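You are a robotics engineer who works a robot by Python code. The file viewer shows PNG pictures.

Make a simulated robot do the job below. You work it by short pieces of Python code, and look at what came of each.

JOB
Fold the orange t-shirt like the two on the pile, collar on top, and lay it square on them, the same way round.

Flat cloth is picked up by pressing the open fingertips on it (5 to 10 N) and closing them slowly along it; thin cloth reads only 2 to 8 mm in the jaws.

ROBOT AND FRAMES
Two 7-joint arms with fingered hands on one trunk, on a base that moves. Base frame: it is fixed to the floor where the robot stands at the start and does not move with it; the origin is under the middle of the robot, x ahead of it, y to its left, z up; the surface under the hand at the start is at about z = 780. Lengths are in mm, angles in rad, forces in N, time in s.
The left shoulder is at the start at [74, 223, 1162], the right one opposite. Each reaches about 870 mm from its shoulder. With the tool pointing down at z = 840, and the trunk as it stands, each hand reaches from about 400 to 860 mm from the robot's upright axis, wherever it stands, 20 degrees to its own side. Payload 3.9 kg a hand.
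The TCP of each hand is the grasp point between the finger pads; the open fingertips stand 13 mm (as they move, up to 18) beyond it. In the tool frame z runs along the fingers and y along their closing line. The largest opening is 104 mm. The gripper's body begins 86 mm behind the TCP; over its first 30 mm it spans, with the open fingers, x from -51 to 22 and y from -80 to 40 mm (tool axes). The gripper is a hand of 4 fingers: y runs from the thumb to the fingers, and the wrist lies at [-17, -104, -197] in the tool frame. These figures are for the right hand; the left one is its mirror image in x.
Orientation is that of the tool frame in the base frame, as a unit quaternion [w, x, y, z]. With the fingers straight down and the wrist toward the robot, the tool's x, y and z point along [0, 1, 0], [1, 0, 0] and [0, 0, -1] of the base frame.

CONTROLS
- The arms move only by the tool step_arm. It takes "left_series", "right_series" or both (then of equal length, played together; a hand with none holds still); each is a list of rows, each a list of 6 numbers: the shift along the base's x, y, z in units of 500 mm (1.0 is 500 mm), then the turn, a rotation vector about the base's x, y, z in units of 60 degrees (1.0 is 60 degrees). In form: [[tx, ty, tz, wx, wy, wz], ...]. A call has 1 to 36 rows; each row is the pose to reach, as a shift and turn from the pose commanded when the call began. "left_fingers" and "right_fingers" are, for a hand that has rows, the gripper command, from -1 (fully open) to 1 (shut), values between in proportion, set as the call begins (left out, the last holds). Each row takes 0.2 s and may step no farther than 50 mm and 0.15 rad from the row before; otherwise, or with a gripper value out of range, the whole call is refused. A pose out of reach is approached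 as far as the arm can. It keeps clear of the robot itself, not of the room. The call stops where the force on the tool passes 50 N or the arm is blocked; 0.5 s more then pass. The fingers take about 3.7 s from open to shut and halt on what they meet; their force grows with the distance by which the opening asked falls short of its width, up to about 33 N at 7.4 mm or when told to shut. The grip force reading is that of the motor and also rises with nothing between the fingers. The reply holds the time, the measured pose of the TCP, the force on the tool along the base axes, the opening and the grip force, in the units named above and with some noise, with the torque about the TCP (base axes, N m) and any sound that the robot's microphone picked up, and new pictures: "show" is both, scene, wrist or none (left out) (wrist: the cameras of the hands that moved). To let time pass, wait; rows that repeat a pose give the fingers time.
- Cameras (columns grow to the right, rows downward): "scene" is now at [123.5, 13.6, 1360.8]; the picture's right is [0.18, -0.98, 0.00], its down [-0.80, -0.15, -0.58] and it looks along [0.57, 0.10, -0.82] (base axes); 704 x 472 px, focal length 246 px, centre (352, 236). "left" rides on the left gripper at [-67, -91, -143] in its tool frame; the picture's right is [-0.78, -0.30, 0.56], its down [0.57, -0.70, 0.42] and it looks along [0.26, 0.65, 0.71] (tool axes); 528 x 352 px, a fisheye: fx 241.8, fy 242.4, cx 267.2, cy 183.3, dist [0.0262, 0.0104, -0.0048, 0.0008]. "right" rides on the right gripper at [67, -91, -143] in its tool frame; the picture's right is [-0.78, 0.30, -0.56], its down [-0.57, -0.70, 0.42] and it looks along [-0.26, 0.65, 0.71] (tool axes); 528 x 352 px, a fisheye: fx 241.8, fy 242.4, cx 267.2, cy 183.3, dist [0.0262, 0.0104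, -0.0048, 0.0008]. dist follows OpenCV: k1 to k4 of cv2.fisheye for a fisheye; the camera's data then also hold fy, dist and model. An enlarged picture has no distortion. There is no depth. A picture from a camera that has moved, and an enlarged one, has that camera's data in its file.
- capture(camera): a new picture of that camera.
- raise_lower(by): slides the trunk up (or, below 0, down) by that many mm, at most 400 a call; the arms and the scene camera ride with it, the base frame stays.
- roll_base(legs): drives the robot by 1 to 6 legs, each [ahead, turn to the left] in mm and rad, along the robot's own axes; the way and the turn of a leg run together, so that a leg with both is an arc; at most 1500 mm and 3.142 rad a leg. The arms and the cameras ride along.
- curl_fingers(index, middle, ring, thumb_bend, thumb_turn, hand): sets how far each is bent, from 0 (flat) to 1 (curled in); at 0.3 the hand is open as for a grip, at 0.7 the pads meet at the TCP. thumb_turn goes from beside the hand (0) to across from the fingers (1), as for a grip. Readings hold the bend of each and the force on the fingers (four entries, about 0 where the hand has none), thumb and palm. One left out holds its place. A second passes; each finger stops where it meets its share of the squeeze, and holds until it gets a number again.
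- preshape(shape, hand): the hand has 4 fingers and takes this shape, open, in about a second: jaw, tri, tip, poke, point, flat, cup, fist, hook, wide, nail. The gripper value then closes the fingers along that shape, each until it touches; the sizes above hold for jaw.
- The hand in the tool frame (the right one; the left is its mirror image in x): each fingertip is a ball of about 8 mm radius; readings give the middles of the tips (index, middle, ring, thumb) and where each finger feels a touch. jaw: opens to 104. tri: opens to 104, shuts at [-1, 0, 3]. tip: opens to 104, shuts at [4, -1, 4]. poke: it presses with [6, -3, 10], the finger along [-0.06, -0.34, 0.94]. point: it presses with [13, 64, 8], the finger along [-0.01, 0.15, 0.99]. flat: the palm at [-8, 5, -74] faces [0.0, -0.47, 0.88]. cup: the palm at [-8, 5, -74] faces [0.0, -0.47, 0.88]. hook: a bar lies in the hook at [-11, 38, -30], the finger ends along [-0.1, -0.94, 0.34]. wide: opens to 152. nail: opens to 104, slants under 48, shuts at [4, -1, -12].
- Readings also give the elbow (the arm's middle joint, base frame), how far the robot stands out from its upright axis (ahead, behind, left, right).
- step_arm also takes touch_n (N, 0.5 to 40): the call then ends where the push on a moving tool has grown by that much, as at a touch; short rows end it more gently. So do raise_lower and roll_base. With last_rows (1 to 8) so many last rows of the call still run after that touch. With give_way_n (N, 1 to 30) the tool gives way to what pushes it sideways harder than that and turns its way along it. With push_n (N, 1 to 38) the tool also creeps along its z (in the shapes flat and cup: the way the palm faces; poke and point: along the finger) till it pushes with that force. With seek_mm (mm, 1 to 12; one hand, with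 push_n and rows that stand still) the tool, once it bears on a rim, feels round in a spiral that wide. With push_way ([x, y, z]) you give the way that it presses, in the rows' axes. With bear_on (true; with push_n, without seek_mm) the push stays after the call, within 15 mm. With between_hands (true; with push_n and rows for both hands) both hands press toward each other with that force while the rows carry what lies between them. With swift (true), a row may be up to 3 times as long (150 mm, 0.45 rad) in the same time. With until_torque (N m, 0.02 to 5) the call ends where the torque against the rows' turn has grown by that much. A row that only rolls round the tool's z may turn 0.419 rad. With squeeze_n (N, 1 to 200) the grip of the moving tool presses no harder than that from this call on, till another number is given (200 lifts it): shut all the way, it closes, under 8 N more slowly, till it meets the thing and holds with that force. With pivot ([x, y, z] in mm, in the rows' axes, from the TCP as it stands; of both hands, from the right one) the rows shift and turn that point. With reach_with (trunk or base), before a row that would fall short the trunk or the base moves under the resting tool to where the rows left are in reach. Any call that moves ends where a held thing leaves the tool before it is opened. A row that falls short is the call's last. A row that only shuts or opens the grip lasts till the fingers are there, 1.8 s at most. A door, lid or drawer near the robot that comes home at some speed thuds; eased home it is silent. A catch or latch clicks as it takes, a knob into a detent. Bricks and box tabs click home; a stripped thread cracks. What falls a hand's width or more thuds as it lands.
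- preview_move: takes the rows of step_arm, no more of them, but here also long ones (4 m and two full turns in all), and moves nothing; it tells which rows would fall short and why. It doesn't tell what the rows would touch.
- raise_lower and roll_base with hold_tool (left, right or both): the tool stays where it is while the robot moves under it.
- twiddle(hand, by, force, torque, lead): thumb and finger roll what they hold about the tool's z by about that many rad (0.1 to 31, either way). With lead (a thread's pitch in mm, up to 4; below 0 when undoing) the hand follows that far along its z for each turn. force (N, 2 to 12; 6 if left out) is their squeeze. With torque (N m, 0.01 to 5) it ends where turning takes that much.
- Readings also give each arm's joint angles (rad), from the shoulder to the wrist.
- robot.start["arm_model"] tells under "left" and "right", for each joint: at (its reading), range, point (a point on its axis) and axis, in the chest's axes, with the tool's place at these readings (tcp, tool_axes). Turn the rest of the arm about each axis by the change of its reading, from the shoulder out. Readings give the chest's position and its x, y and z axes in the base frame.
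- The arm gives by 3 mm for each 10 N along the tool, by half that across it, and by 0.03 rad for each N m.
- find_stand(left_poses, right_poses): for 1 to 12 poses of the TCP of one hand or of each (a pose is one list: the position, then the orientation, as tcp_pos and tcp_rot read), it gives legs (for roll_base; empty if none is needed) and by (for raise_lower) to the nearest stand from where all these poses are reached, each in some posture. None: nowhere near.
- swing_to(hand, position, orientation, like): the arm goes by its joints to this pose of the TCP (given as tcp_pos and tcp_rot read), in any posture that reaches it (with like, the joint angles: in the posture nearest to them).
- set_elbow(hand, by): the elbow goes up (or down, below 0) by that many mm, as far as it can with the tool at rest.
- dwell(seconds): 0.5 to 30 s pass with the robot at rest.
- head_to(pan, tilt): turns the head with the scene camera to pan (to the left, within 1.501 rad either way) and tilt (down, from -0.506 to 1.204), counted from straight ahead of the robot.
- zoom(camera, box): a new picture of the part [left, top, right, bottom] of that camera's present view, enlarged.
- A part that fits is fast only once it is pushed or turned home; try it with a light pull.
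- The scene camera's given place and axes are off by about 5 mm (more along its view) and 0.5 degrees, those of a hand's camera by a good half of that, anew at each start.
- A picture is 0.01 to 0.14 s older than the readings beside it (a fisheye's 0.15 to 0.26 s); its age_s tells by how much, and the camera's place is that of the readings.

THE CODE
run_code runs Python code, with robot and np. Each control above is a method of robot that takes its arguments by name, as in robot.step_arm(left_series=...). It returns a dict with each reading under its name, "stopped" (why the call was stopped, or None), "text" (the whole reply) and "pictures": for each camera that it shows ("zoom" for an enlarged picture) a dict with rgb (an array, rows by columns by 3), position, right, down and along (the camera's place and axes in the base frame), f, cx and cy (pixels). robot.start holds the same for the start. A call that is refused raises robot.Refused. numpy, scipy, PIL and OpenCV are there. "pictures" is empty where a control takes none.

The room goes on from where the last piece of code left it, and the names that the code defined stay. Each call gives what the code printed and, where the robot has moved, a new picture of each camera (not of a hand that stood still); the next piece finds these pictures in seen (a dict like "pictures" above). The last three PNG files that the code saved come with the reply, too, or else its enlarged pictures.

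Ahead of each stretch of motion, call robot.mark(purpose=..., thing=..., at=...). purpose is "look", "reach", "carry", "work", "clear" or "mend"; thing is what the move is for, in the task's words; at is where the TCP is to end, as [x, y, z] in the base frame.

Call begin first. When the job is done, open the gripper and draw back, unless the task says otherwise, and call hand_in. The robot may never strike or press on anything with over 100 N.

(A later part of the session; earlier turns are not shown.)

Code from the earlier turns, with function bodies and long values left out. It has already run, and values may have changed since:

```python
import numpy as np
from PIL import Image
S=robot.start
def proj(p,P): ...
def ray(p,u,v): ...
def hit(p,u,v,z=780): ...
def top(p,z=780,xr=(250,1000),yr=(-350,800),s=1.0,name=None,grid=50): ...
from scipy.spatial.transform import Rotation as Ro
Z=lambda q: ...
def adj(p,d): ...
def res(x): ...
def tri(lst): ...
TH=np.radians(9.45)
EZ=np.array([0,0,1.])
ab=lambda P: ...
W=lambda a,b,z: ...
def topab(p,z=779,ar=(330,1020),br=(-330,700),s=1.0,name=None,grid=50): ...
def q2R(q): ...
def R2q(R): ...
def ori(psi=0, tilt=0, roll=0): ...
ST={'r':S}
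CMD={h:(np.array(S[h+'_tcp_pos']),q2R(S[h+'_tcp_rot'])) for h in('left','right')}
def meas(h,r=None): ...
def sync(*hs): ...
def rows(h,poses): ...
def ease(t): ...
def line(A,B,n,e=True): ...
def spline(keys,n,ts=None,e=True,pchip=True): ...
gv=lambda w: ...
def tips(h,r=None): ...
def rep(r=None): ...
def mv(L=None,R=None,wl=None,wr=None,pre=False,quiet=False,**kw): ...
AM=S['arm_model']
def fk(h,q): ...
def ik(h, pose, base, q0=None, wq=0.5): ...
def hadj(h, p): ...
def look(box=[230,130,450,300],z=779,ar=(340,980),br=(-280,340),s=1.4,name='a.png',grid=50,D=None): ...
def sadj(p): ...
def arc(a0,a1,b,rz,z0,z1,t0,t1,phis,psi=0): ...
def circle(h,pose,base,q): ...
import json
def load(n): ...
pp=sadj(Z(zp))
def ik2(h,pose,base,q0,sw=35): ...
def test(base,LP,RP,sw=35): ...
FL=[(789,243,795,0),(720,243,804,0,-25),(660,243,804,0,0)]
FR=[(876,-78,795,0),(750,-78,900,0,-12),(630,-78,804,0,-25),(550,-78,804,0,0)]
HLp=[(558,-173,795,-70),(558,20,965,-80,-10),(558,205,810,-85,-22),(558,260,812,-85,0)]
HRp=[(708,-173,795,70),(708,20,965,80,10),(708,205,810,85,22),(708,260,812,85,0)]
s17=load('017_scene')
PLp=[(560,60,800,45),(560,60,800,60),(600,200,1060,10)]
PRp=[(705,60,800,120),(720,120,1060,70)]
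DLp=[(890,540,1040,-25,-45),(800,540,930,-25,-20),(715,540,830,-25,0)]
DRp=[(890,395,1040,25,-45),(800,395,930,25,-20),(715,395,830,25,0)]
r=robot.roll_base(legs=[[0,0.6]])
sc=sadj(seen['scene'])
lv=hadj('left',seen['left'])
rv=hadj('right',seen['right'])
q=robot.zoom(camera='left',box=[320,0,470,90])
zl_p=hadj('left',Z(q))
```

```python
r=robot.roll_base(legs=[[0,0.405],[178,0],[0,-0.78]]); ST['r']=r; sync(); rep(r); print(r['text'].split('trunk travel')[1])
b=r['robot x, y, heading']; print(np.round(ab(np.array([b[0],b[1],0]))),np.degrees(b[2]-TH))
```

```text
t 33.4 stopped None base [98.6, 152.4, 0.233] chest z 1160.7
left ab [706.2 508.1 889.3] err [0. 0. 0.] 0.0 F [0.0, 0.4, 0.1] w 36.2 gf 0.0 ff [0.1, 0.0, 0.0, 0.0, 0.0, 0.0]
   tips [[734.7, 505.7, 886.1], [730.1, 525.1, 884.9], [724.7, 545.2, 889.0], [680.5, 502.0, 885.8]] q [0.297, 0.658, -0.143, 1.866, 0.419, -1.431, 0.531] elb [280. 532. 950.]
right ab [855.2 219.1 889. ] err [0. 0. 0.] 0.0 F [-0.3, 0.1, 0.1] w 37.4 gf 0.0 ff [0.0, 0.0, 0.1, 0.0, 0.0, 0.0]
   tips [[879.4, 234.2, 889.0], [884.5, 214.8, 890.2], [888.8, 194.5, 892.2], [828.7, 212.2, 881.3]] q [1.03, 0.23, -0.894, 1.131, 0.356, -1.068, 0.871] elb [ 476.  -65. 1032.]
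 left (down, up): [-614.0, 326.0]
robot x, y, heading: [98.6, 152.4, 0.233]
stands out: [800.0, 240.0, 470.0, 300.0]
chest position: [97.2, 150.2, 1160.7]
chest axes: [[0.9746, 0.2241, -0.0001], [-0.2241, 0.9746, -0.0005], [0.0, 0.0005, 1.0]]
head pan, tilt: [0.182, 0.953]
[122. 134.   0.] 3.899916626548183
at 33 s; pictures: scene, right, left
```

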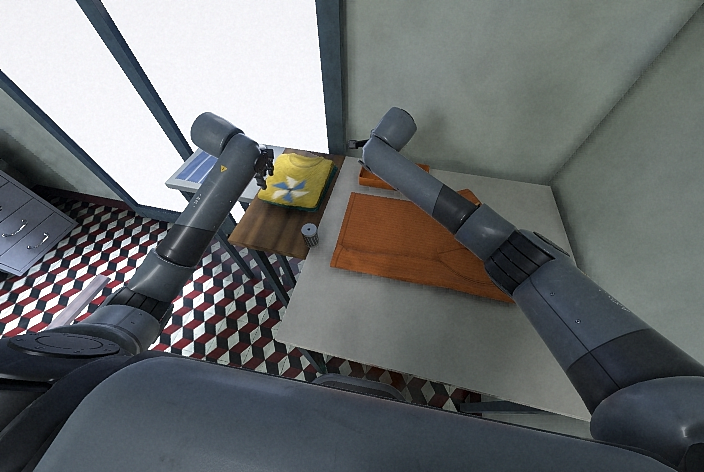

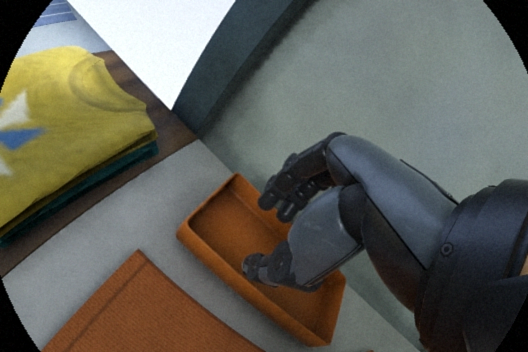

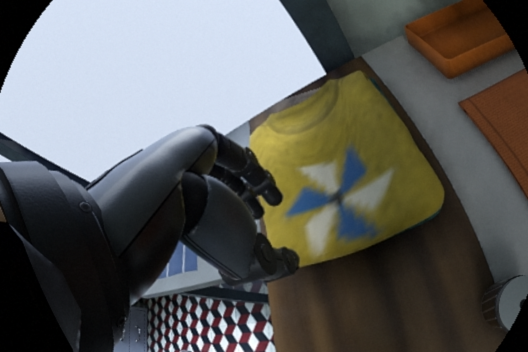

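```python
HL=(W(787,244,815),ori(0,0)); HR=(W(874,-76,815),ori(0,1))
L=spline([CMD['left'],(W(765,320,872),ori(4,0)),HL],13)
R=spline([CMD['right'],(W(868,10,870),ori(3,-1)),HR],13)
r=mv(L,R,pre=True)
tp=np.array(json.loads(r['text'].split('(base frame): ')[1].split('\n')[0])); print([np.round(ab(t)) for t in tp])
if 'every row is in reach' in r['text'] and abs(ab(tp[3])[0]-761)<6:
    r=mv(L,R)
    topab(hadj('right',seen['right']),ar=(780,980),br=(-170,80),s=2.5,grid=20,name='b.png')
    topab(hadj('left',seen['left']),ar=(700,900),br=(60,310),s=2.5,grid=20,name='c.png')
```

```text
every row is in reach
left fingertips at the last pose, as now bent (base frame): [[764.0, 365.0, 811.0], [761.0, 385.0, 811.0], [758.0, 405.0, 815.0], [710.0, 365.0, 812.0]]
right fingertips at the last pose, as now bent (base frame): [[899.0, 81.0, 811.0], [903.0, 62.0, 812.0], [906.0, 41.0, 814.0], [847.0, 64.0, 813.0]]
[array([814., 235., 811.]), array([814., 255., 811.]), array([814., 275., 815.]), array([760., 243., 812.])]
t 36.6 stopped None base [98.6, 152.4, 0.233] chest z 1160.4
left ab [786.5 243.4 814.9] err [-0.5 -0.6 -0.1] 0.3 F [-0.2, 0.0, 0.4] w 36.2 gf 0.0 ff [0.0, 0.1, 0.0, 0.0, 0.0, 0.0]
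   tips [[813.8, 234.6, 811.7], [813.6, 254.5, 810.6], [812.9, 275.3, 814.8], [760.1, 243.2, 811.4]] q [0.627, 0.276, -0.616, 1.433, 0.182, -1.257, 0.707] elb [374. 411. 947.]
right ab [873.8 -76.2 814.9] err [-0.2 -0.2 -0.1] 0.2 F [-0.1, 0.2, 0.3] w 37.4 gf 0.1 ff [0.0, 0.1, 0.0, 0.0, 0.0, 0.0]
   tips [[900.6, -67.1, 810.6], [901.2, -87.1, 811.6], [901.0, -107.9, 813.7], [845.6, -76.8, 811.6]] q [0.771, 0.623, -0.674, 1.199, 0.579, -1.03, 0.635] elb [ 437. -197. 1012.]
at 37 s; pictures: scene, right, left, b.png, c.png
```

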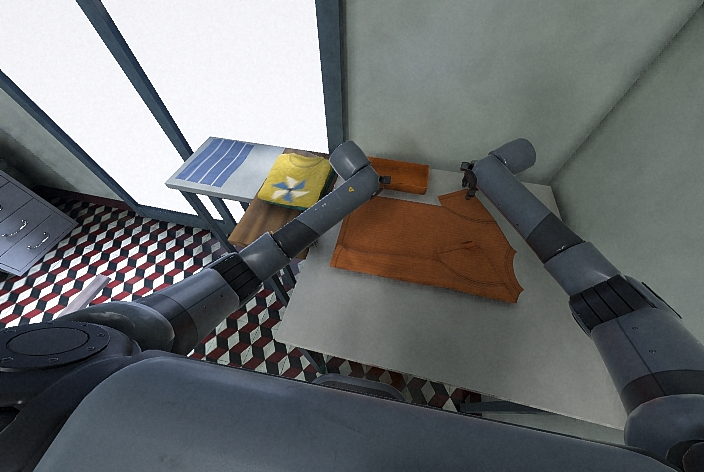

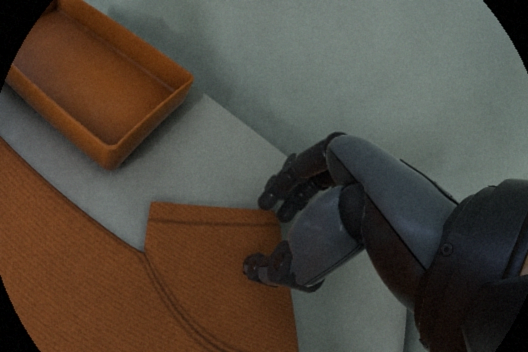

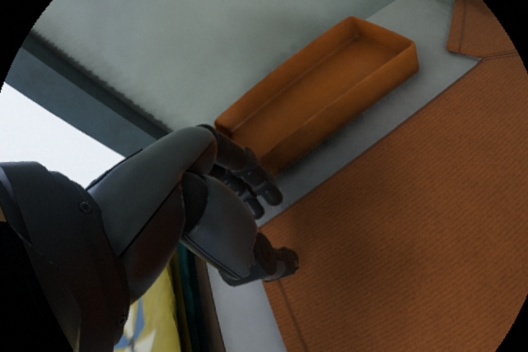

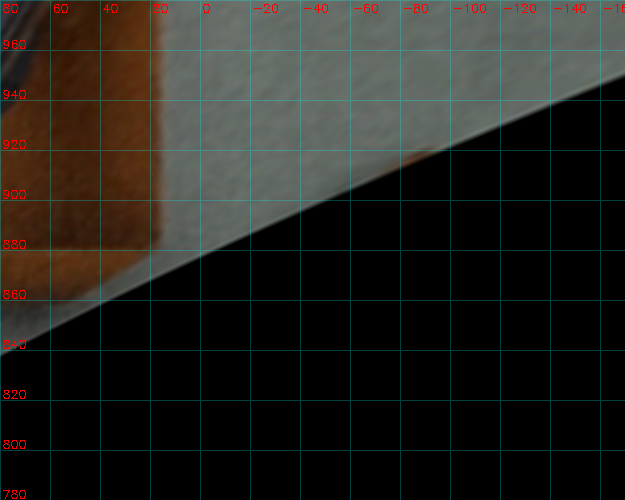

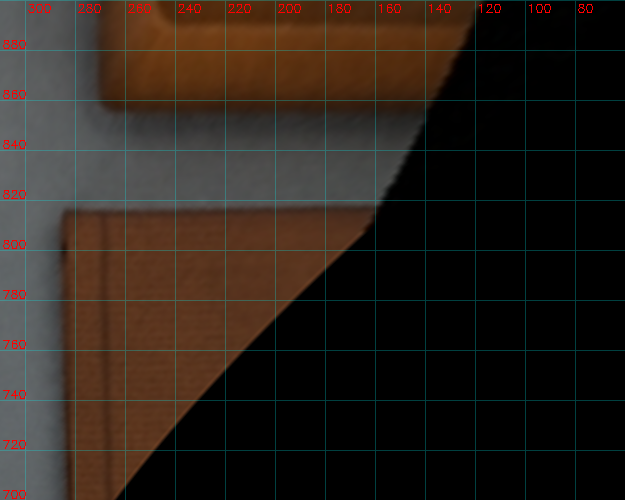

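```python
topab(hadj('right',seen['right']),ar=(780,980),br=(-170,80),s=2.5,grid=20,name='b.png')
topab(hadj('left',seen['left']),ar=(700,900),br=(60,310),s=2.5,grid=20,name='c.png')
p=look(box=[320,160,540,320],z=783)
```

```text
at 37 s; pictures: b.png, c.png, a.png
```

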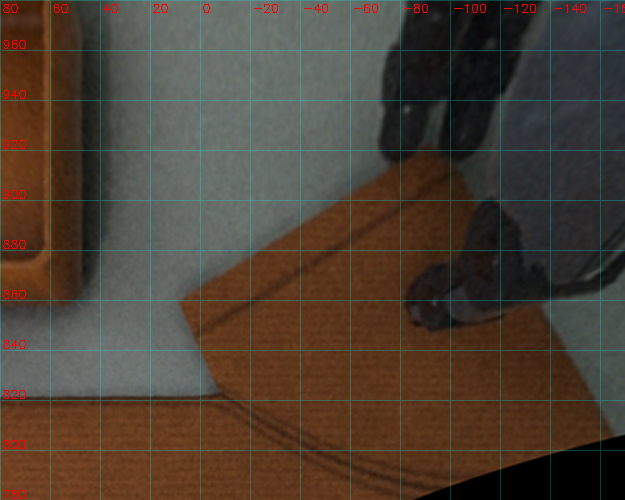

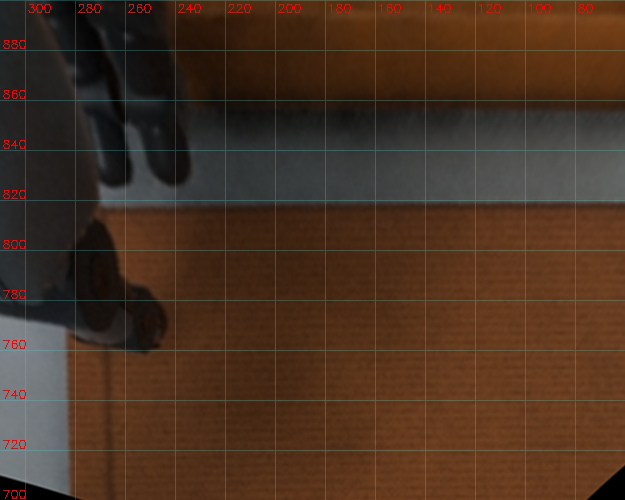

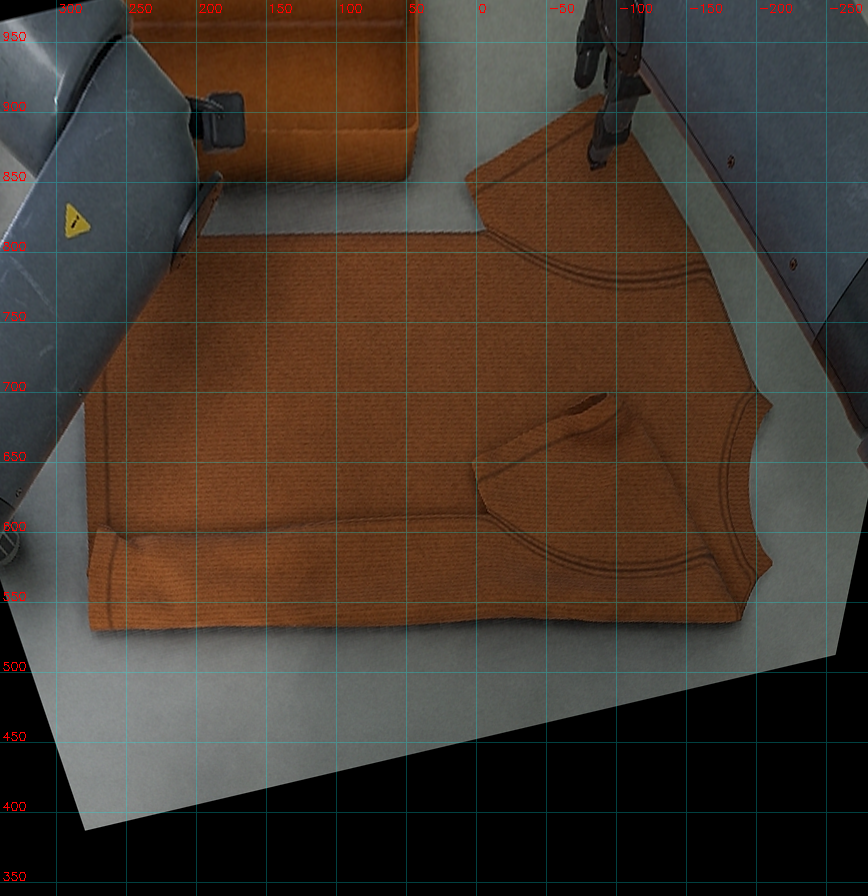

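```python
PL=(W(788,245,796),ori(0,0.7)); PR=(W(875,-76,796),ori(0,1.0))
r=mv(line(CMD['left'],PL,3),line(CMD['right'],PR,3),quiet=True)
r=mv([PL]*6,[PR]*6,push_n=7)
def cop(h,r=None):
    r=r or ST['r']; F=np.array(r[h+'_contact_force']); T=np.array(r[h+'_ft_torque']); return np.round(ab(np.array([-T[1],T[0],0])*1000/max(F[2],1e-3))[:2],1)
print(cop('left'),cop('right'))
```

```text
t 39.3 stopped None base [98.6, 152.4, 0.233] chest z 1160.6
left ab [788.3 244.3 796.3] err [ 0.3 -0.7  0.3] 0.9 F [-0.4, 1.2, 7.4] w 37.2 gf 0.1 ff [0.0, 0.1, 0.0, 0.0, 0.1, 0.0]
   tips [[815.0, 235.6, 792.1], [815.6, 255.4, 792.9], [814.7, 276.2, 796.1], [760.4, 244.3, 792.5]] q [0.62, 0.265, -0.625, 1.379, 0.173, -1.203, 0.709] elb [373. 408. 945.]
right ab [874.9 -76.1 793.9] err [-0.1 -0.1 -2.1] 0.7 F [0.1, -1.0, 6.4] w 37.7 gf 0.0 ff [0.1, 0.0, 0.0, 0.0, 0.0, 0.1]
   tips [[900.6, -67.0, 789.2], [902.3, -87.0, 790.9], [902.1, -107.8, 792.9], [846.7, -76.6, 790.4]] q [0.763, 0.593, -0.688, 1.14, 0.557, -0.969, 0.635] elb [ 437. -189. 1006.]
[12.9 -4.9] [16.4  3.6]
at 39 s; pictures: scene, right, left
```

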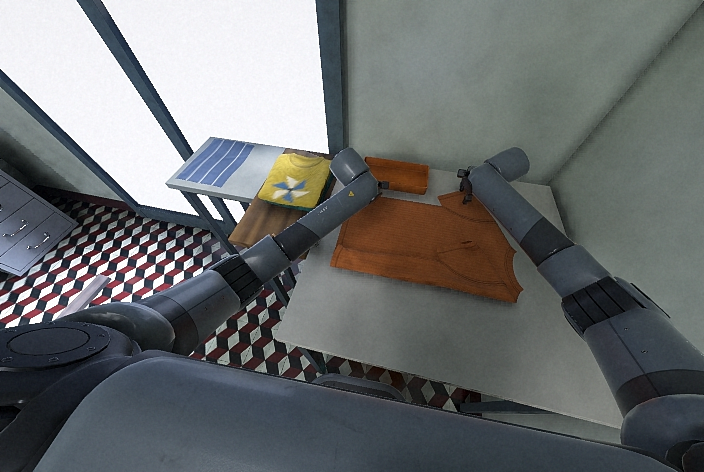

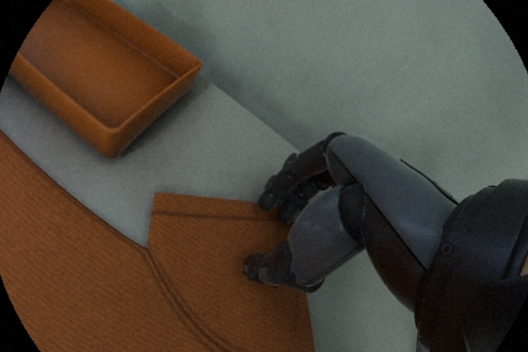

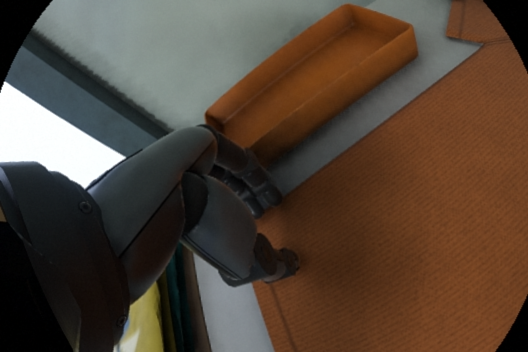

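```python
L=line(CMD['left'],(W(772,245,796),ori(0,0.0)),7,e=False); R=line(CMD['right'],(W(859,-76,796),ori(0,0.3)),7,e=False)
r=mv(L+[L[-1]]*2,R+[R[-1]]*2,wl=0,wr=0,push_n=7)
print(r['left_fingertips'],r['right_fingertips'])
za=robot.zoom(camera='right',box=[170,140,350,320]); zb=robot.zoom(camera='left',box=[200,140,380,320])
p=look(box=[320,160,540,320],z=783)
Image.fromarray(Z(za)['rgb']).save('b.png');Image.fromarray(Z(zb)['rgb']).save('c.png')
```

```text
t 41.6 stopped None base [98.5, 152.4, 0.233] chest z 1160.5
left ab [771.9 244.2 796.1] err [-0.1 -0.8  0.1] 0.3 F [0.4, -0.3, 6.3] w 0.0 gf 33.3 ff [0.0, 0.0, 0.1, 0.1, 0.0, 0.0]
   tips [[776.5, 237.1, 792.2], [774.9, 255.5, 792.2], [772.1, 273.6, 796.9], [764.2, 245.1, 793.5]] q [0.567, 0.279, -0.627, 1.463, 0.15, -1.229, 0.719] elb [360. 415. 936.]
right ab [859.4 -74.5 794.9] err [ 0.4  1.5 -1.1] 0.6 F [1.3, 0.7, 6.7] w 0.0 gf 33.2 ff [0.1, 0.1, 0.1, 0.0, 0.1, 0.0]
   tips [[863.7, -67.4, 791.0], [864.4, -85.9, 790.5], [860.4, -102.4, 794.7], [850.8, -75.7, 790.7]] q [0.702, 0.627, -0.674, 1.25, 0.525, -0.995, 0.668] elb [ 424. -202.  998.]
[[-7.1, 4.6, 3.9], [11.3, 3.1, 3.9], [29.4, 0.3, -0.9], [0.9, -7.7, 2.6]] [[7.1, 4.3, 4.0], [-11.4, 4.9, 4.4], [-27.9, 0.9, 0.1], [-1.2, -8.6, 4.2]]
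at 42 s; pictures: scene, right, left, a.png, b.png, c.png
```

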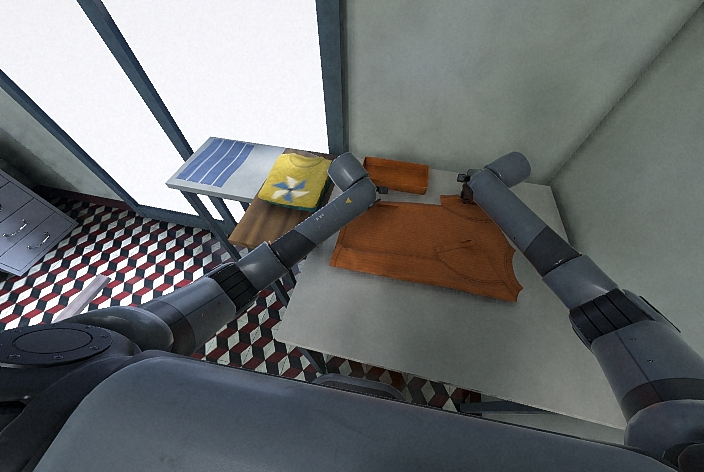

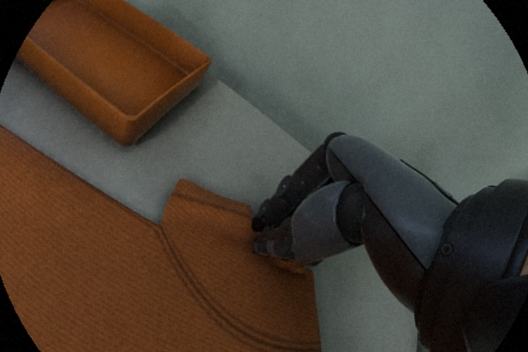

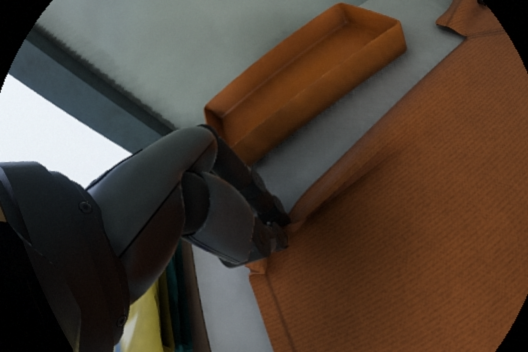

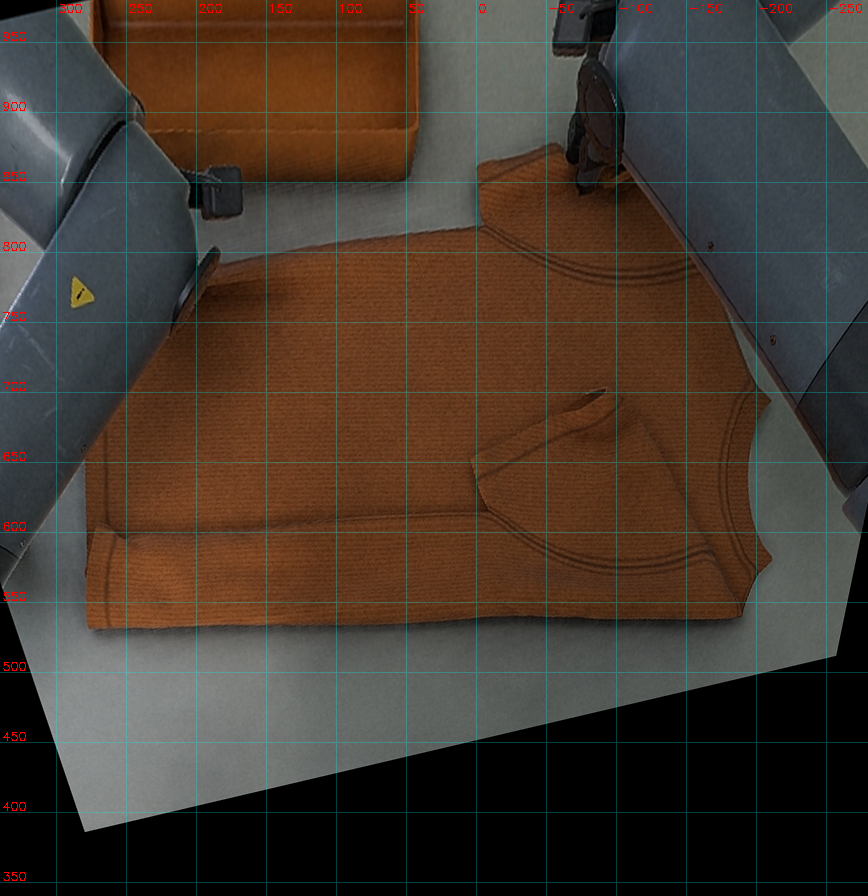

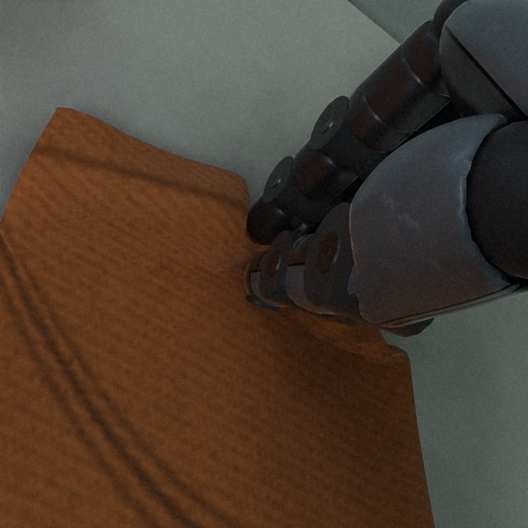

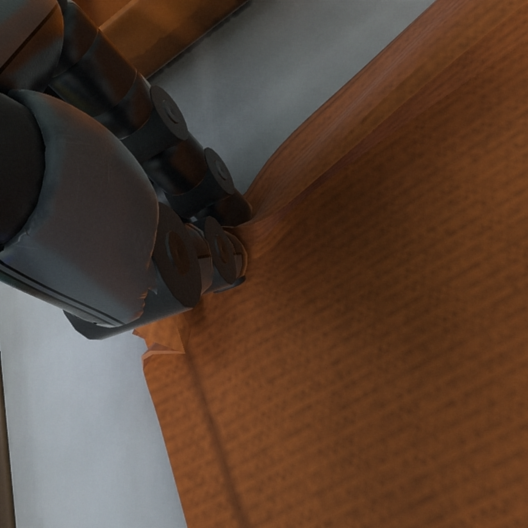

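```python
for h in('left','right'):
    CMD[h]=(np.r_[CMD[h][0][:2],meas(h)[0][2]-3.5],CMD[h][1])
ph=np.array([4,12,23,36,50,64,78,92,106,120,133,145,156,166,174,180])
AL=arc(772,684,245,48,796,803,0,-22,ph); AR=arc(859,626,-76,102,795,809,0,-22,ph)
robot.mark(purpose='work',thing='fold the far side of the orange t-shirt in',at=[float(v) for v in AR[-1][0]])
r=mv(AL,AR)
za=robot.zoom(camera='right',box=[120,130,340,350]); zb=robot.zoom(camera='left',box=[200,100,420,320])
p=look(box=[320,160,540,320],z=786)
Image.fromarray(Z(za)['rgb']).save('b.png');Image.fromarray(Z(zb)['rgb']).save('c.png')
```

```text
t 45.4 stopped None base [98.5, 152.4, 0.233] chest z 1161.7
left ab [683.4 244.2 802.3] err [-0.6 -0.8 -0.7] 0.2 F [0.1, -0.1, 2.0] w 0.0 gf 33.0 ff [0.0, 0.0, 0.0, 0.0, 0.1, 0.0]
   tips [[687.6, 236.5, 799.5], [687.7, 255.5, 799.9], [683.3, 273.6, 803.3], [677.2, 245.1, 797.0]] q [0.126, 0.4, -0.733, 1.869, -0.421, -0.972, 0.981] elb [232. 455. 893.]
right ab [625.  -76.1 807.8] err [-1.  -0.1 -1.2] 0.3 F [-0.2, 0.3, 0.9] w 0.0 gf 33.4 ff [0.1, 0.0, 0.1, 0.0, 0.1, 0.0]
   tips [[629.5, -69.1, 805.2], [631.1, -87.6, 805.5], [625.8, -104.0, 807.9], [619.1, -77.9, 800.7]] q [-0.26, 0.817, -0.513, 2.183, -0.382, -0.843, 1.162] elb [ 170. -289.  956.]
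at 46 s; pictures: scene, right, left, a.png, b.png, c.png
```

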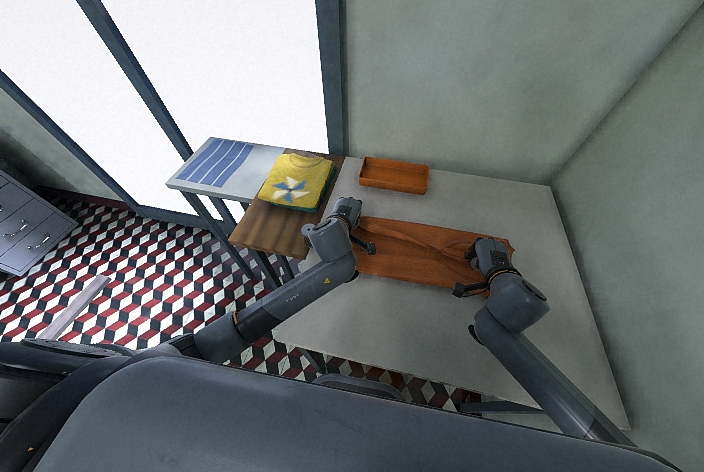

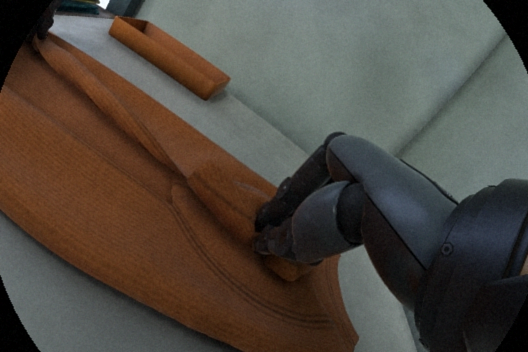

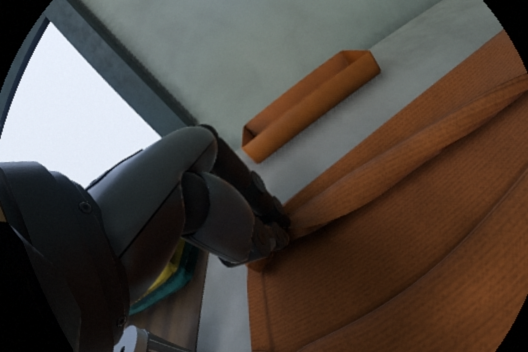

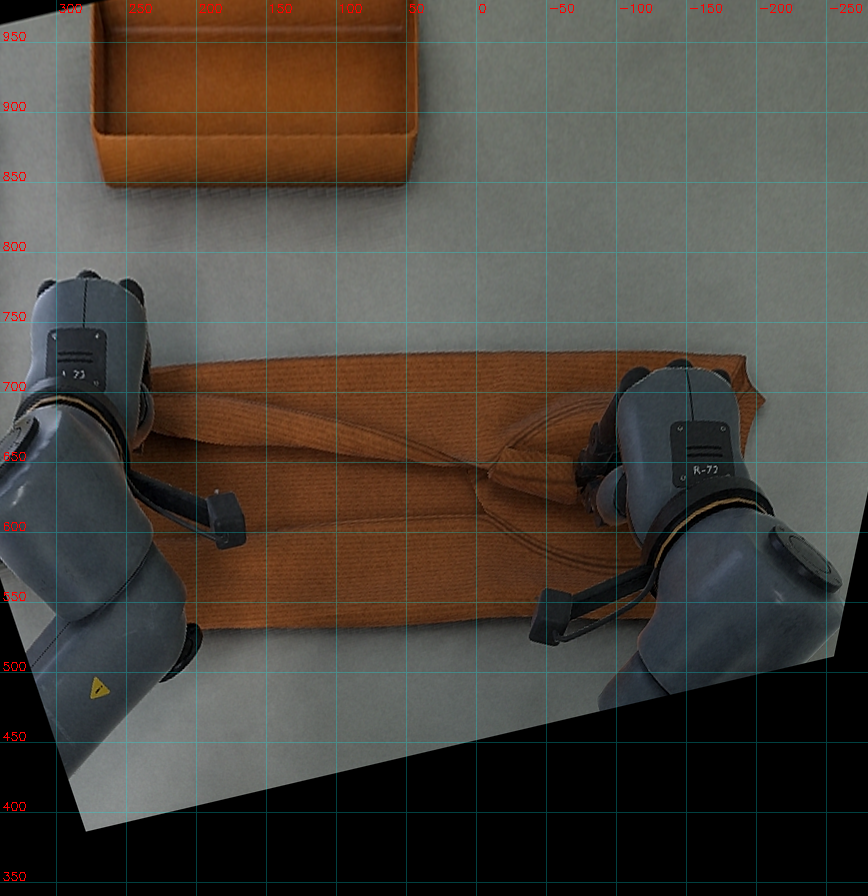

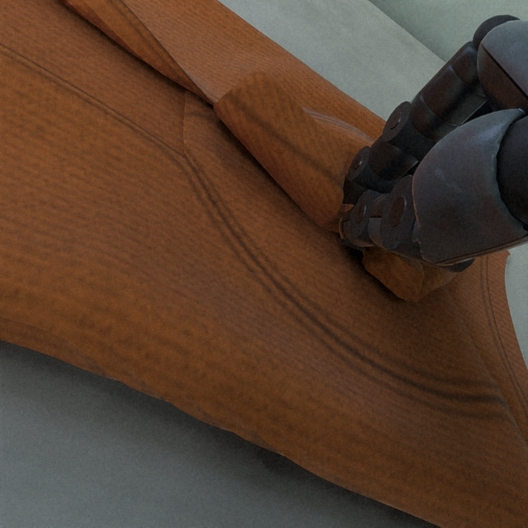

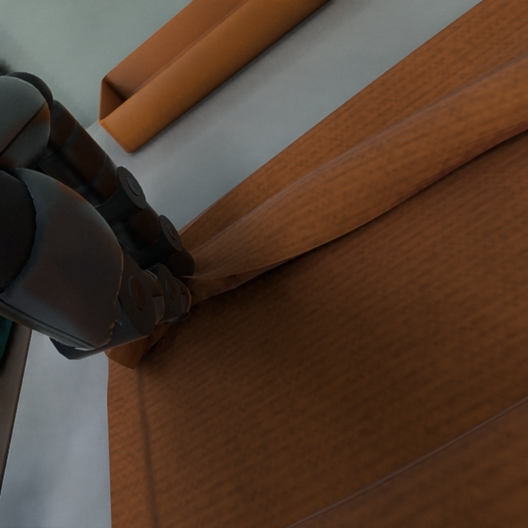

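```python
sync()
robot.mark(purpose='work',thing='smooth the far flap of the orange t-shirt',at=[float(v) for v in W(555,-80,812)])
L=spline([CMD['left'],(W(678,245,805),ori(0,-16)),(W(660,245,805),ori(0,-7))],7,e=False)
R=spline([CMD['right'],(W(617,-76,810),ori(0,-16)),(W(598,-77,810),ori(0,-7))],7,e=False)
L+=spline([L[-1],(W(640,245,806),ori(0,-2)),(W(622,243,818),ori(0,0)),(W(612,238,850),ori(-3,0))],8,e=False)
R+=spline([R[-1],(W(570,-79,810),ori(0,0)),(W(548,-80,813),ori(0,5)),(W(540,-82,850),ori(3,6))],8,e=False)
r=mv(L,R,wl=32,wr=32)
za=robot.zoom(camera='right',box=[100,100,350,350]); zb=robot.zoom(camera='left',box=[200,60,450,310])
p=look(box=[320,160,540,320],z=786)
Image.fromarray(Z(za)['rgb']).save('b.png');Image.fromarray(Z(zb)['rgb']).save('c.png')
```

```text
t 47.8 stopped stopped in row 10 (right hand): the arm was blocked (forearm on something outside); the commanded pose is now the measured one base [98.7, 152.4, 0.235] chest z 1161.2
left ab [656.1 248.  803.7] err [ 44.1  10.  -46.3] 6.4 F [0.1, 0.0, 0.2] w 31.7 gf 0.0 ff [0.0, 0.0, 0.0, 0.0, 0.0, 0.0]
   tips [[679.4, 238.6, 801.6], [680.0, 259.1, 802.3], [680.5, 280.2, 806.2], [631.1, 247.9, 798.2]] q [0.204, 0.386, -0.693, 1.962, -0.084, -1.3, 0.799] elb [255. 452. 897.]
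right ab [594.2 -74.2 810. ] err [ 54.2   7.8 -40. ] 11.5 F [0.1, 0.1, -0.3] w 32.4 gf 0.0 ff [0.1, 0.0, 0.1, 0.0, 0.1, 0.0]
   tips [[618.5, -64.9, 808.1], [618.1, -84.9, 808.0], [618.7, -105.5, 810.7], [569.7, -73.7, 805.4]] q [-0.162, 0.949, -0.51, 2.33, 0.068, -1.14, 1.014] elb [ 203. -314.  980.]
at 48 s; hardest press of base, trunk or arm so far: 32 N; pictures: scene, right, left, a.png, b.png, c.png
```

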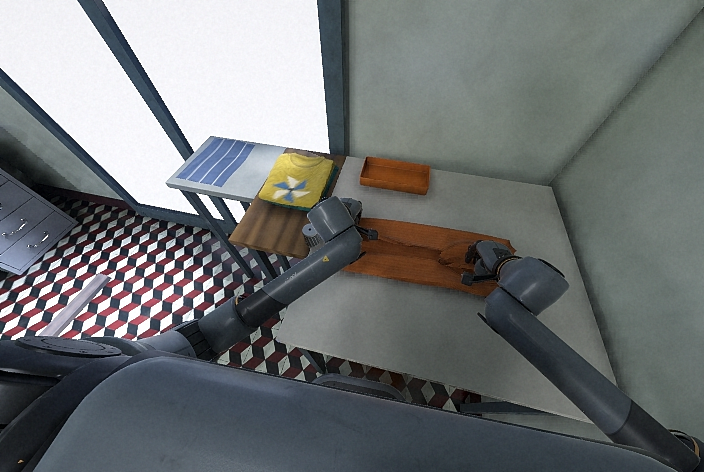

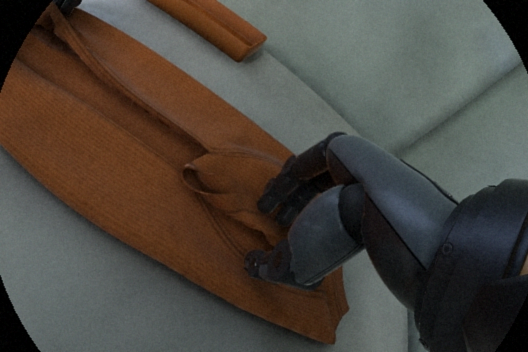

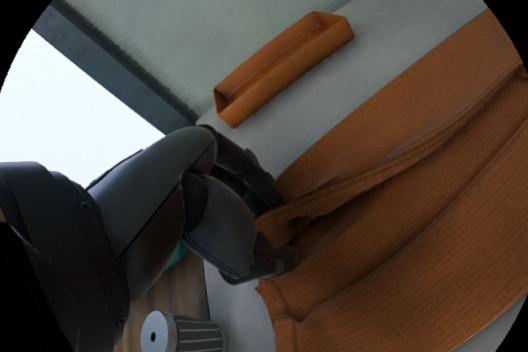

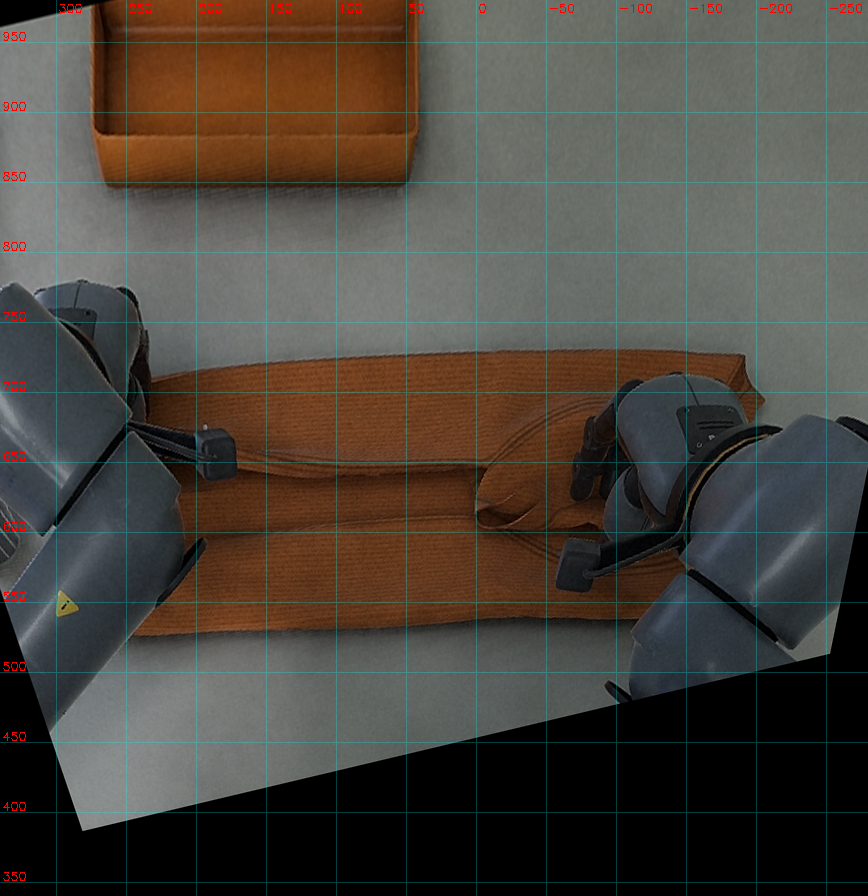

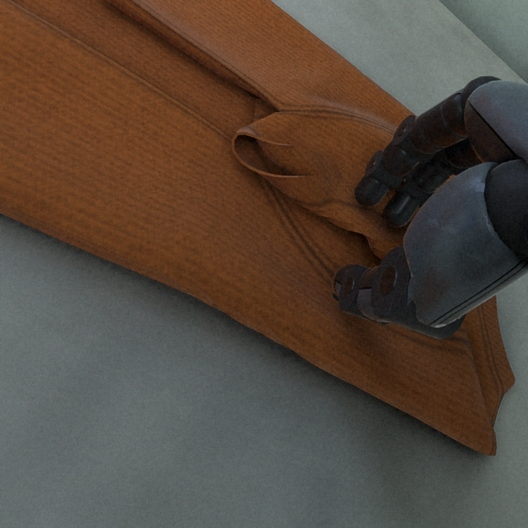

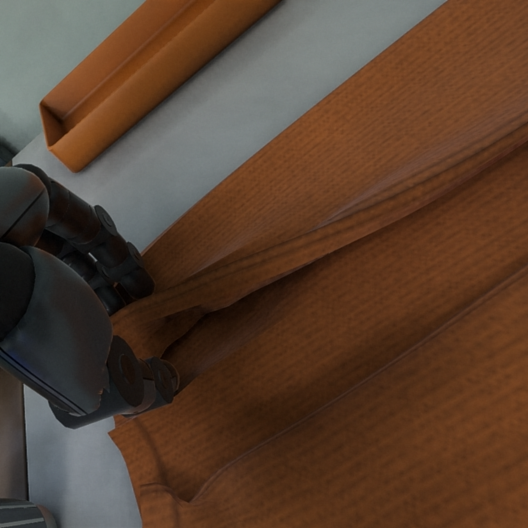

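```python
robot.mark(purpose='mend',thing='right elbow away from the wall',at=[float(v) for v in meas('right')[0]])
r=robot.set_elbow(hand='right',by=-60); ST['r']=r; sync(); rep(r); print(r['text'][:300])
zb=robot.zoom(camera='left',box=[210,170,350,350])
```

```text
t 48.6 stopped stopped (right hand): the arm was blocked (forearm on something outside); the commanded pose is now the measured one base [98.7, 152.4, 0.235] chest z 1161.7
left ab [656.1 246.9 803.7] err [0. 0. 0.] 0.0 F [0.2, 0.0, 0.4] w 31.7 gf 0.1 ff [0.1, 0.1, 0.1, 0.0, 0.1, 0.0]
   tips [[679.4, 237.5, 801.6], [680.0, 258.0, 802.3], [680.5, 279.1, 806.2], [631.2, 246.8, 798.2]] q [0.202, 0.386, -0.693, 1.962, -0.084, -1.3, 0.799] elb [255. 452. 897.]
right ab [594.4 -74.5 810.4] err [0. 0. 0.] 0.0 F [0.2, 0.1, 0.0] w 32.4 gf 0.1 ff [0.0, 0.0, 0.0, 0.0, 0.0, 0.1]
   tips [[618.7, -65.2, 808.4], [618.3, -85.2, 808.4], [618.9, -105.8, 811.0], [569.9, -74.0, 805.9]] q [-0.168, 0.922, -0.499, 2.327, 0.065, -1.147, 0.988] elb [ 200. -309.  975.]
clock: 48.6
left_tcp_pos: [606.7, 351.3, 803.7]
left_tcp_rot: [0.034, 0.645, 0.762, 0.035]
left_contact_force: [0.2, 0.0, 0.4]
left_ft_torque: [0.0, 0.04, -0.01]
left_grip_width: 31.7
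left_gripper_force: 0.1
left_shape: jaw
left_bend: [0.57, 0.57, 0.58, 0.59, 1.0]
left_finger forces: [0.1, 0.1, 0.1,
at 49 s; hardest press of base, trunk or arm so far: 32 N; pictures: scene, 085_zoom.png
```

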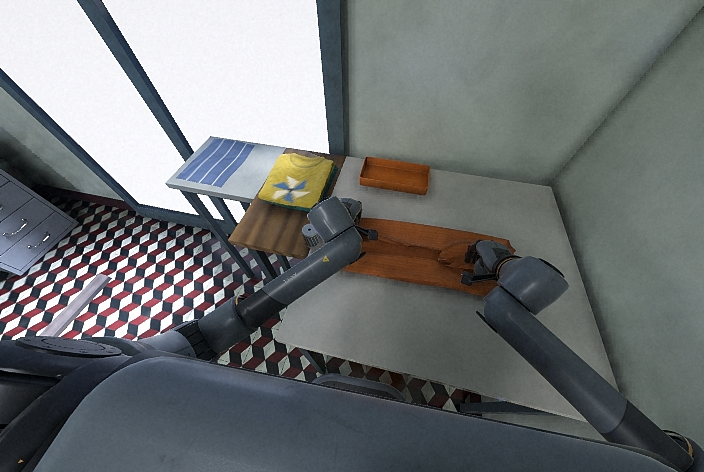

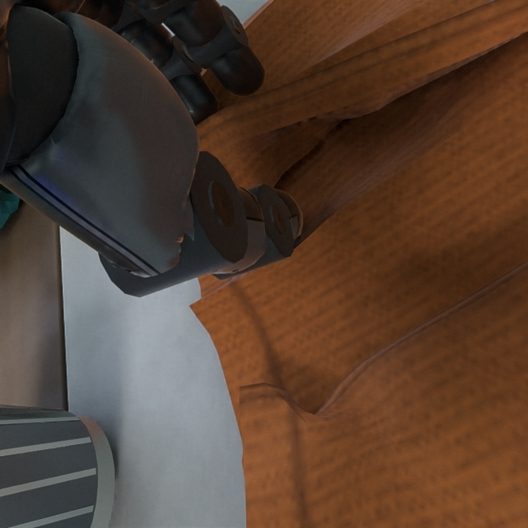

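```python
r=robot.set_elbow(hand='right',by=-55); ST['r']=r; sync(); rep(r); print(r['text'].split('trunk travel')[1])
```

```text
t 49.6 stopped None base [98.7, 152.4, 0.233] chest z 1162.6
left ab [655.4 245.5 804.3] err [0. 0. 0.] 0.0 F [-0.1, -0.2, 0.3] w 31.7 gf 0.0 ff [0.1, 0.0, 0.0, 0.0, 0.0, 0.0]
   tips [[678.6, 236.1, 802.2], [679.3, 256.6, 802.9], [679.8, 277.6, 806.8], [630.4, 245.4, 798.8]] q [0.202, 0.386, -0.695, 1.96, -0.086, -1.299, 0.801] elb [256. 452. 898.]
right ab [593.8 -75.9 810.1] err [0. 0. 0.] 0.0 F [0.0, 0.1, 0.0] w 32.4 gf 0.1 ff [0.0, 0.0, 0.1, 0.1, 0.0, 0.1]
   tips [[618.1, -66.7, 808.2], [617.6, -86.7, 808.1], [618.2, -107.3, 810.7], [569.3, -75.4, 805.6]] q [-0.244, 0.618, -0.38, 2.309, 0.01, -1.208, 0.702] elb [ 169. -247.  922.]
 left (down, up): [-615.0, 325.0]
robot x, y, heading: [98.7, 152.4, 0.233]
stands out: [600.0, 240.0, 390.0, 450.0]
chest position: [97.3, 150.0, 1162.6]
chest axes: [[0.9742, 0.2256, 0.0], [-0.2256, 0.9742, -0.0002], [0.0, 0.0002, 1.0]]
head pan, tilt: [0.182, 0.953]
hardest press of base, trunk or arm so far: 32 N
stops so far: 2
at 50 s; hardest press of base, trunk or arm so far: 32 N; pictures: scene
```

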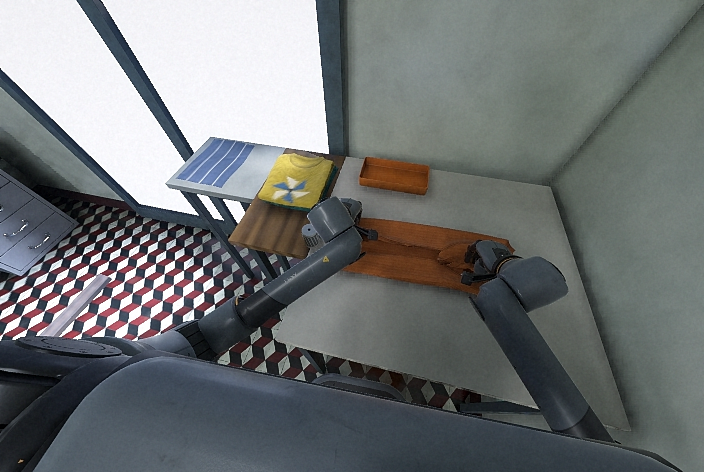

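```python
def jac(h,q):
    m=AM[h]; R=np.eye(3); t=np.zeros(3); ps=[];ax=[]
    for i in range(7):
        p=np.array(m['point'][i]); a=np.array(m['axis'][i]); ps.append(R@p+t); ax.append(R@a)
        Ri=Ro.from_rotvec(a*(q[i]-m['at'][i])).as_matrix(); t=t+R@(p-Ri@p); R=R@Ri
    P=R@np.array(m['tcp'])+t
    return P,R@np.array(m['tool_axes']).T,np.array([np.r_[np.cross(a,P-p)/1000,a] for p,a in zip(ps,ax)]).T,ps
def follow(h,q,poses,base,null=None,sub=2,wts=None):
    Rb=Ro.from_rotvec(EZ*(TH+np.radians(base[2]))); c=W(base[0],base[1],base[3]); q=np.array(q,float); out=[]; rg=np.array(AM[h]['range'])
    Wi=np.diag(wts if wts is not None else np.ones(7))
    for pose in poses:
        p=Rb.inv().apply(pose[0]-c); R=(Rb.inv()*pose[1]).as_matrix()
        for k in range(4):
            P,Rm,J,ps=jac(h,q); e=np.r_[(p-P)/1000,Ro.from_matrix(R@Rm.T).as_rotvec()]
            Jp=Wi@J.T@np.linalg.inv(J@Wi@J.T+1e-6*np.eye(6)); dq=Jp@e*(0.5 if k==0 else 1)
            if null is not None and k==0: dq=dq+(np.eye(7)-Jp@J)@null(h,q)
            q=np.clip(q+dq,rg[:,0]+.01,rg[:,1]-.01)
        P,Rm,J,ps=jac(h,q)
        out.append((q.copy(),ab(Rb.apply(ps[3])+c),ab(Rb.apply(ps[5])+c),np.linalg.norm(p-P)))
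    return out
B0=(0,0,-9.45,1161); B1=(121,132,3.6,1161)
ph1=np.array([4,12,23,36,50,64,78,90,102,116,130,143,155,166,174,180])
AL1=arc(504.6,562,239.7,45,792,802,-1,25,ph1); AR1=arc(424.4,638,-82.5,98,790,802,1.5,22,ph1)
segs=[('right',S['right_joint angles'],line(meas('right',S),(W(421,-83,815),ori(0)),13),B0,[0.094,0.316,-0.902,2.171,-0.199,-1.524,0.805]),
('left',S['left_joint angles'],line(meas('left',S),(W(505,240,815),ori(0)),13),B0,[-0.258,0.609,-0.133,2.274,0.23,-1.3,0.579]),
('right',[0.061,0.276,-0.878,2.103,-0.209,-1.468,0.77],AR1[:8],B0,[0.646,0.239,-0.698,1.834,0.339,-1.785,0.794]),
('right',[0.646,0.239,-0.698,1.834,0.339,-1.785,0.794],AR1[8:],B0,[1.016,0.155,-0.862,1.014,0.695,-1.403,0.703]),
('left',[-0.288,0.59,-0.157,2.236,0.178,-1.216,0.579],AL1,B0,[0.223,0.644,-0.178,1.817,0.6,-1.686,0.511]),
('right',[0.702,0.627,-0.674,1.25,0.525,-0.995,0.668],AR,B1,[-0.26,0.817,-0.513,2.183,-0.382,-0.843,1.162]),
('left',[0.567,0.279,-0.627,1.463,0.15,-1.229,0.719],AL,B1,[0.126,0.4,-0.733,1.869,-0.421,-0.972,0.981]),
('right',[-0.26,0.817,-0.513,2.183,-0.382,-0.843,1.162],R[:7],B1,[-0.162,0.949,-0.51,2.33,0.068,-1.14,1.014]),
('right',[1.03,0.23,-0.894,1.131,0.356,-1.068,0.871],line((W(855,219,889),ori(13,-8)),(W(874,-76,815),ori(0,1)),13),B1,[0.771,0.623,-0.674,1.199,0.579,-1.03,0.635]),
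('left',[0.297,0.658,-0.143,1.866,0.419,-1.431,0.531],line((W(706,508,889),ori(13,0)),(W(787,244,815),ori(0,0)),13),B1,[0.627,0.276,-0.616,1.433,0.182,-1.257,0.707])]
for h,q0,ps,base,q1 in segs:
    o=follow(h,q0,ps,base)[-1]; print(h,np.round(o[0]-q1,2),np.round(o[1]))
```

```text
right [-0.16 -0.22  0.09 -0.04 -0.14  0.04 -0.23] [  33. -239.  871.]
left [-0.   -0.03  0.01 -0.   -0.01 -0.   -0.02] [ 83. 370. 920.]
right [-0.1  -0.19  0.12 -0.03 -0.22 -0.03 -0.18] [ 209. -241.  925.]
right [-0.06 -0.08  0.16 -0.02 -0.17 -0.04 -0.08] [ 292. -234. 1009.]
left [-0.  0. -0.  0. -0. -0.  0.] [225. 356. 940.]
right [ 0.01  0.01 -0.    0.01  0.01 -0.01 -0.  ] [ 173. -291.  957.]
left [ 0.    0.   -0.    0.    0.01 -0.01 -0.  ] [233. 456. 892.]
right [-0.01 -0.01 -0.   -0.01 -0.04  0.03  0.02] [ 200. -313.  979.]
right [ 0.01  0.02 -0.03  0.    0.02  0.01  0.02] [ 439. -199. 1016.]
left [-0.   -0.    0.   -0.    0.    0.   -0.01] [375. 412. 948.]
at 50 s; hardest press of base, trunk or arm so far: 32 N; pictures: none, as the robot has not moved
```

```python
za=robot.zoom(camera='right',box=[170,130,330,290]); q=robot.zoom(camera='scene',box=[420,225,500,285]); q=robot.zoom(camera='right',box=[0,0,130,110])
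```

```text
at 50 s; hardest press of base, trunk or arm so far: 32 N; pictures: 089_zoom.png, 090_zoom.png, 091_zoom.png
```

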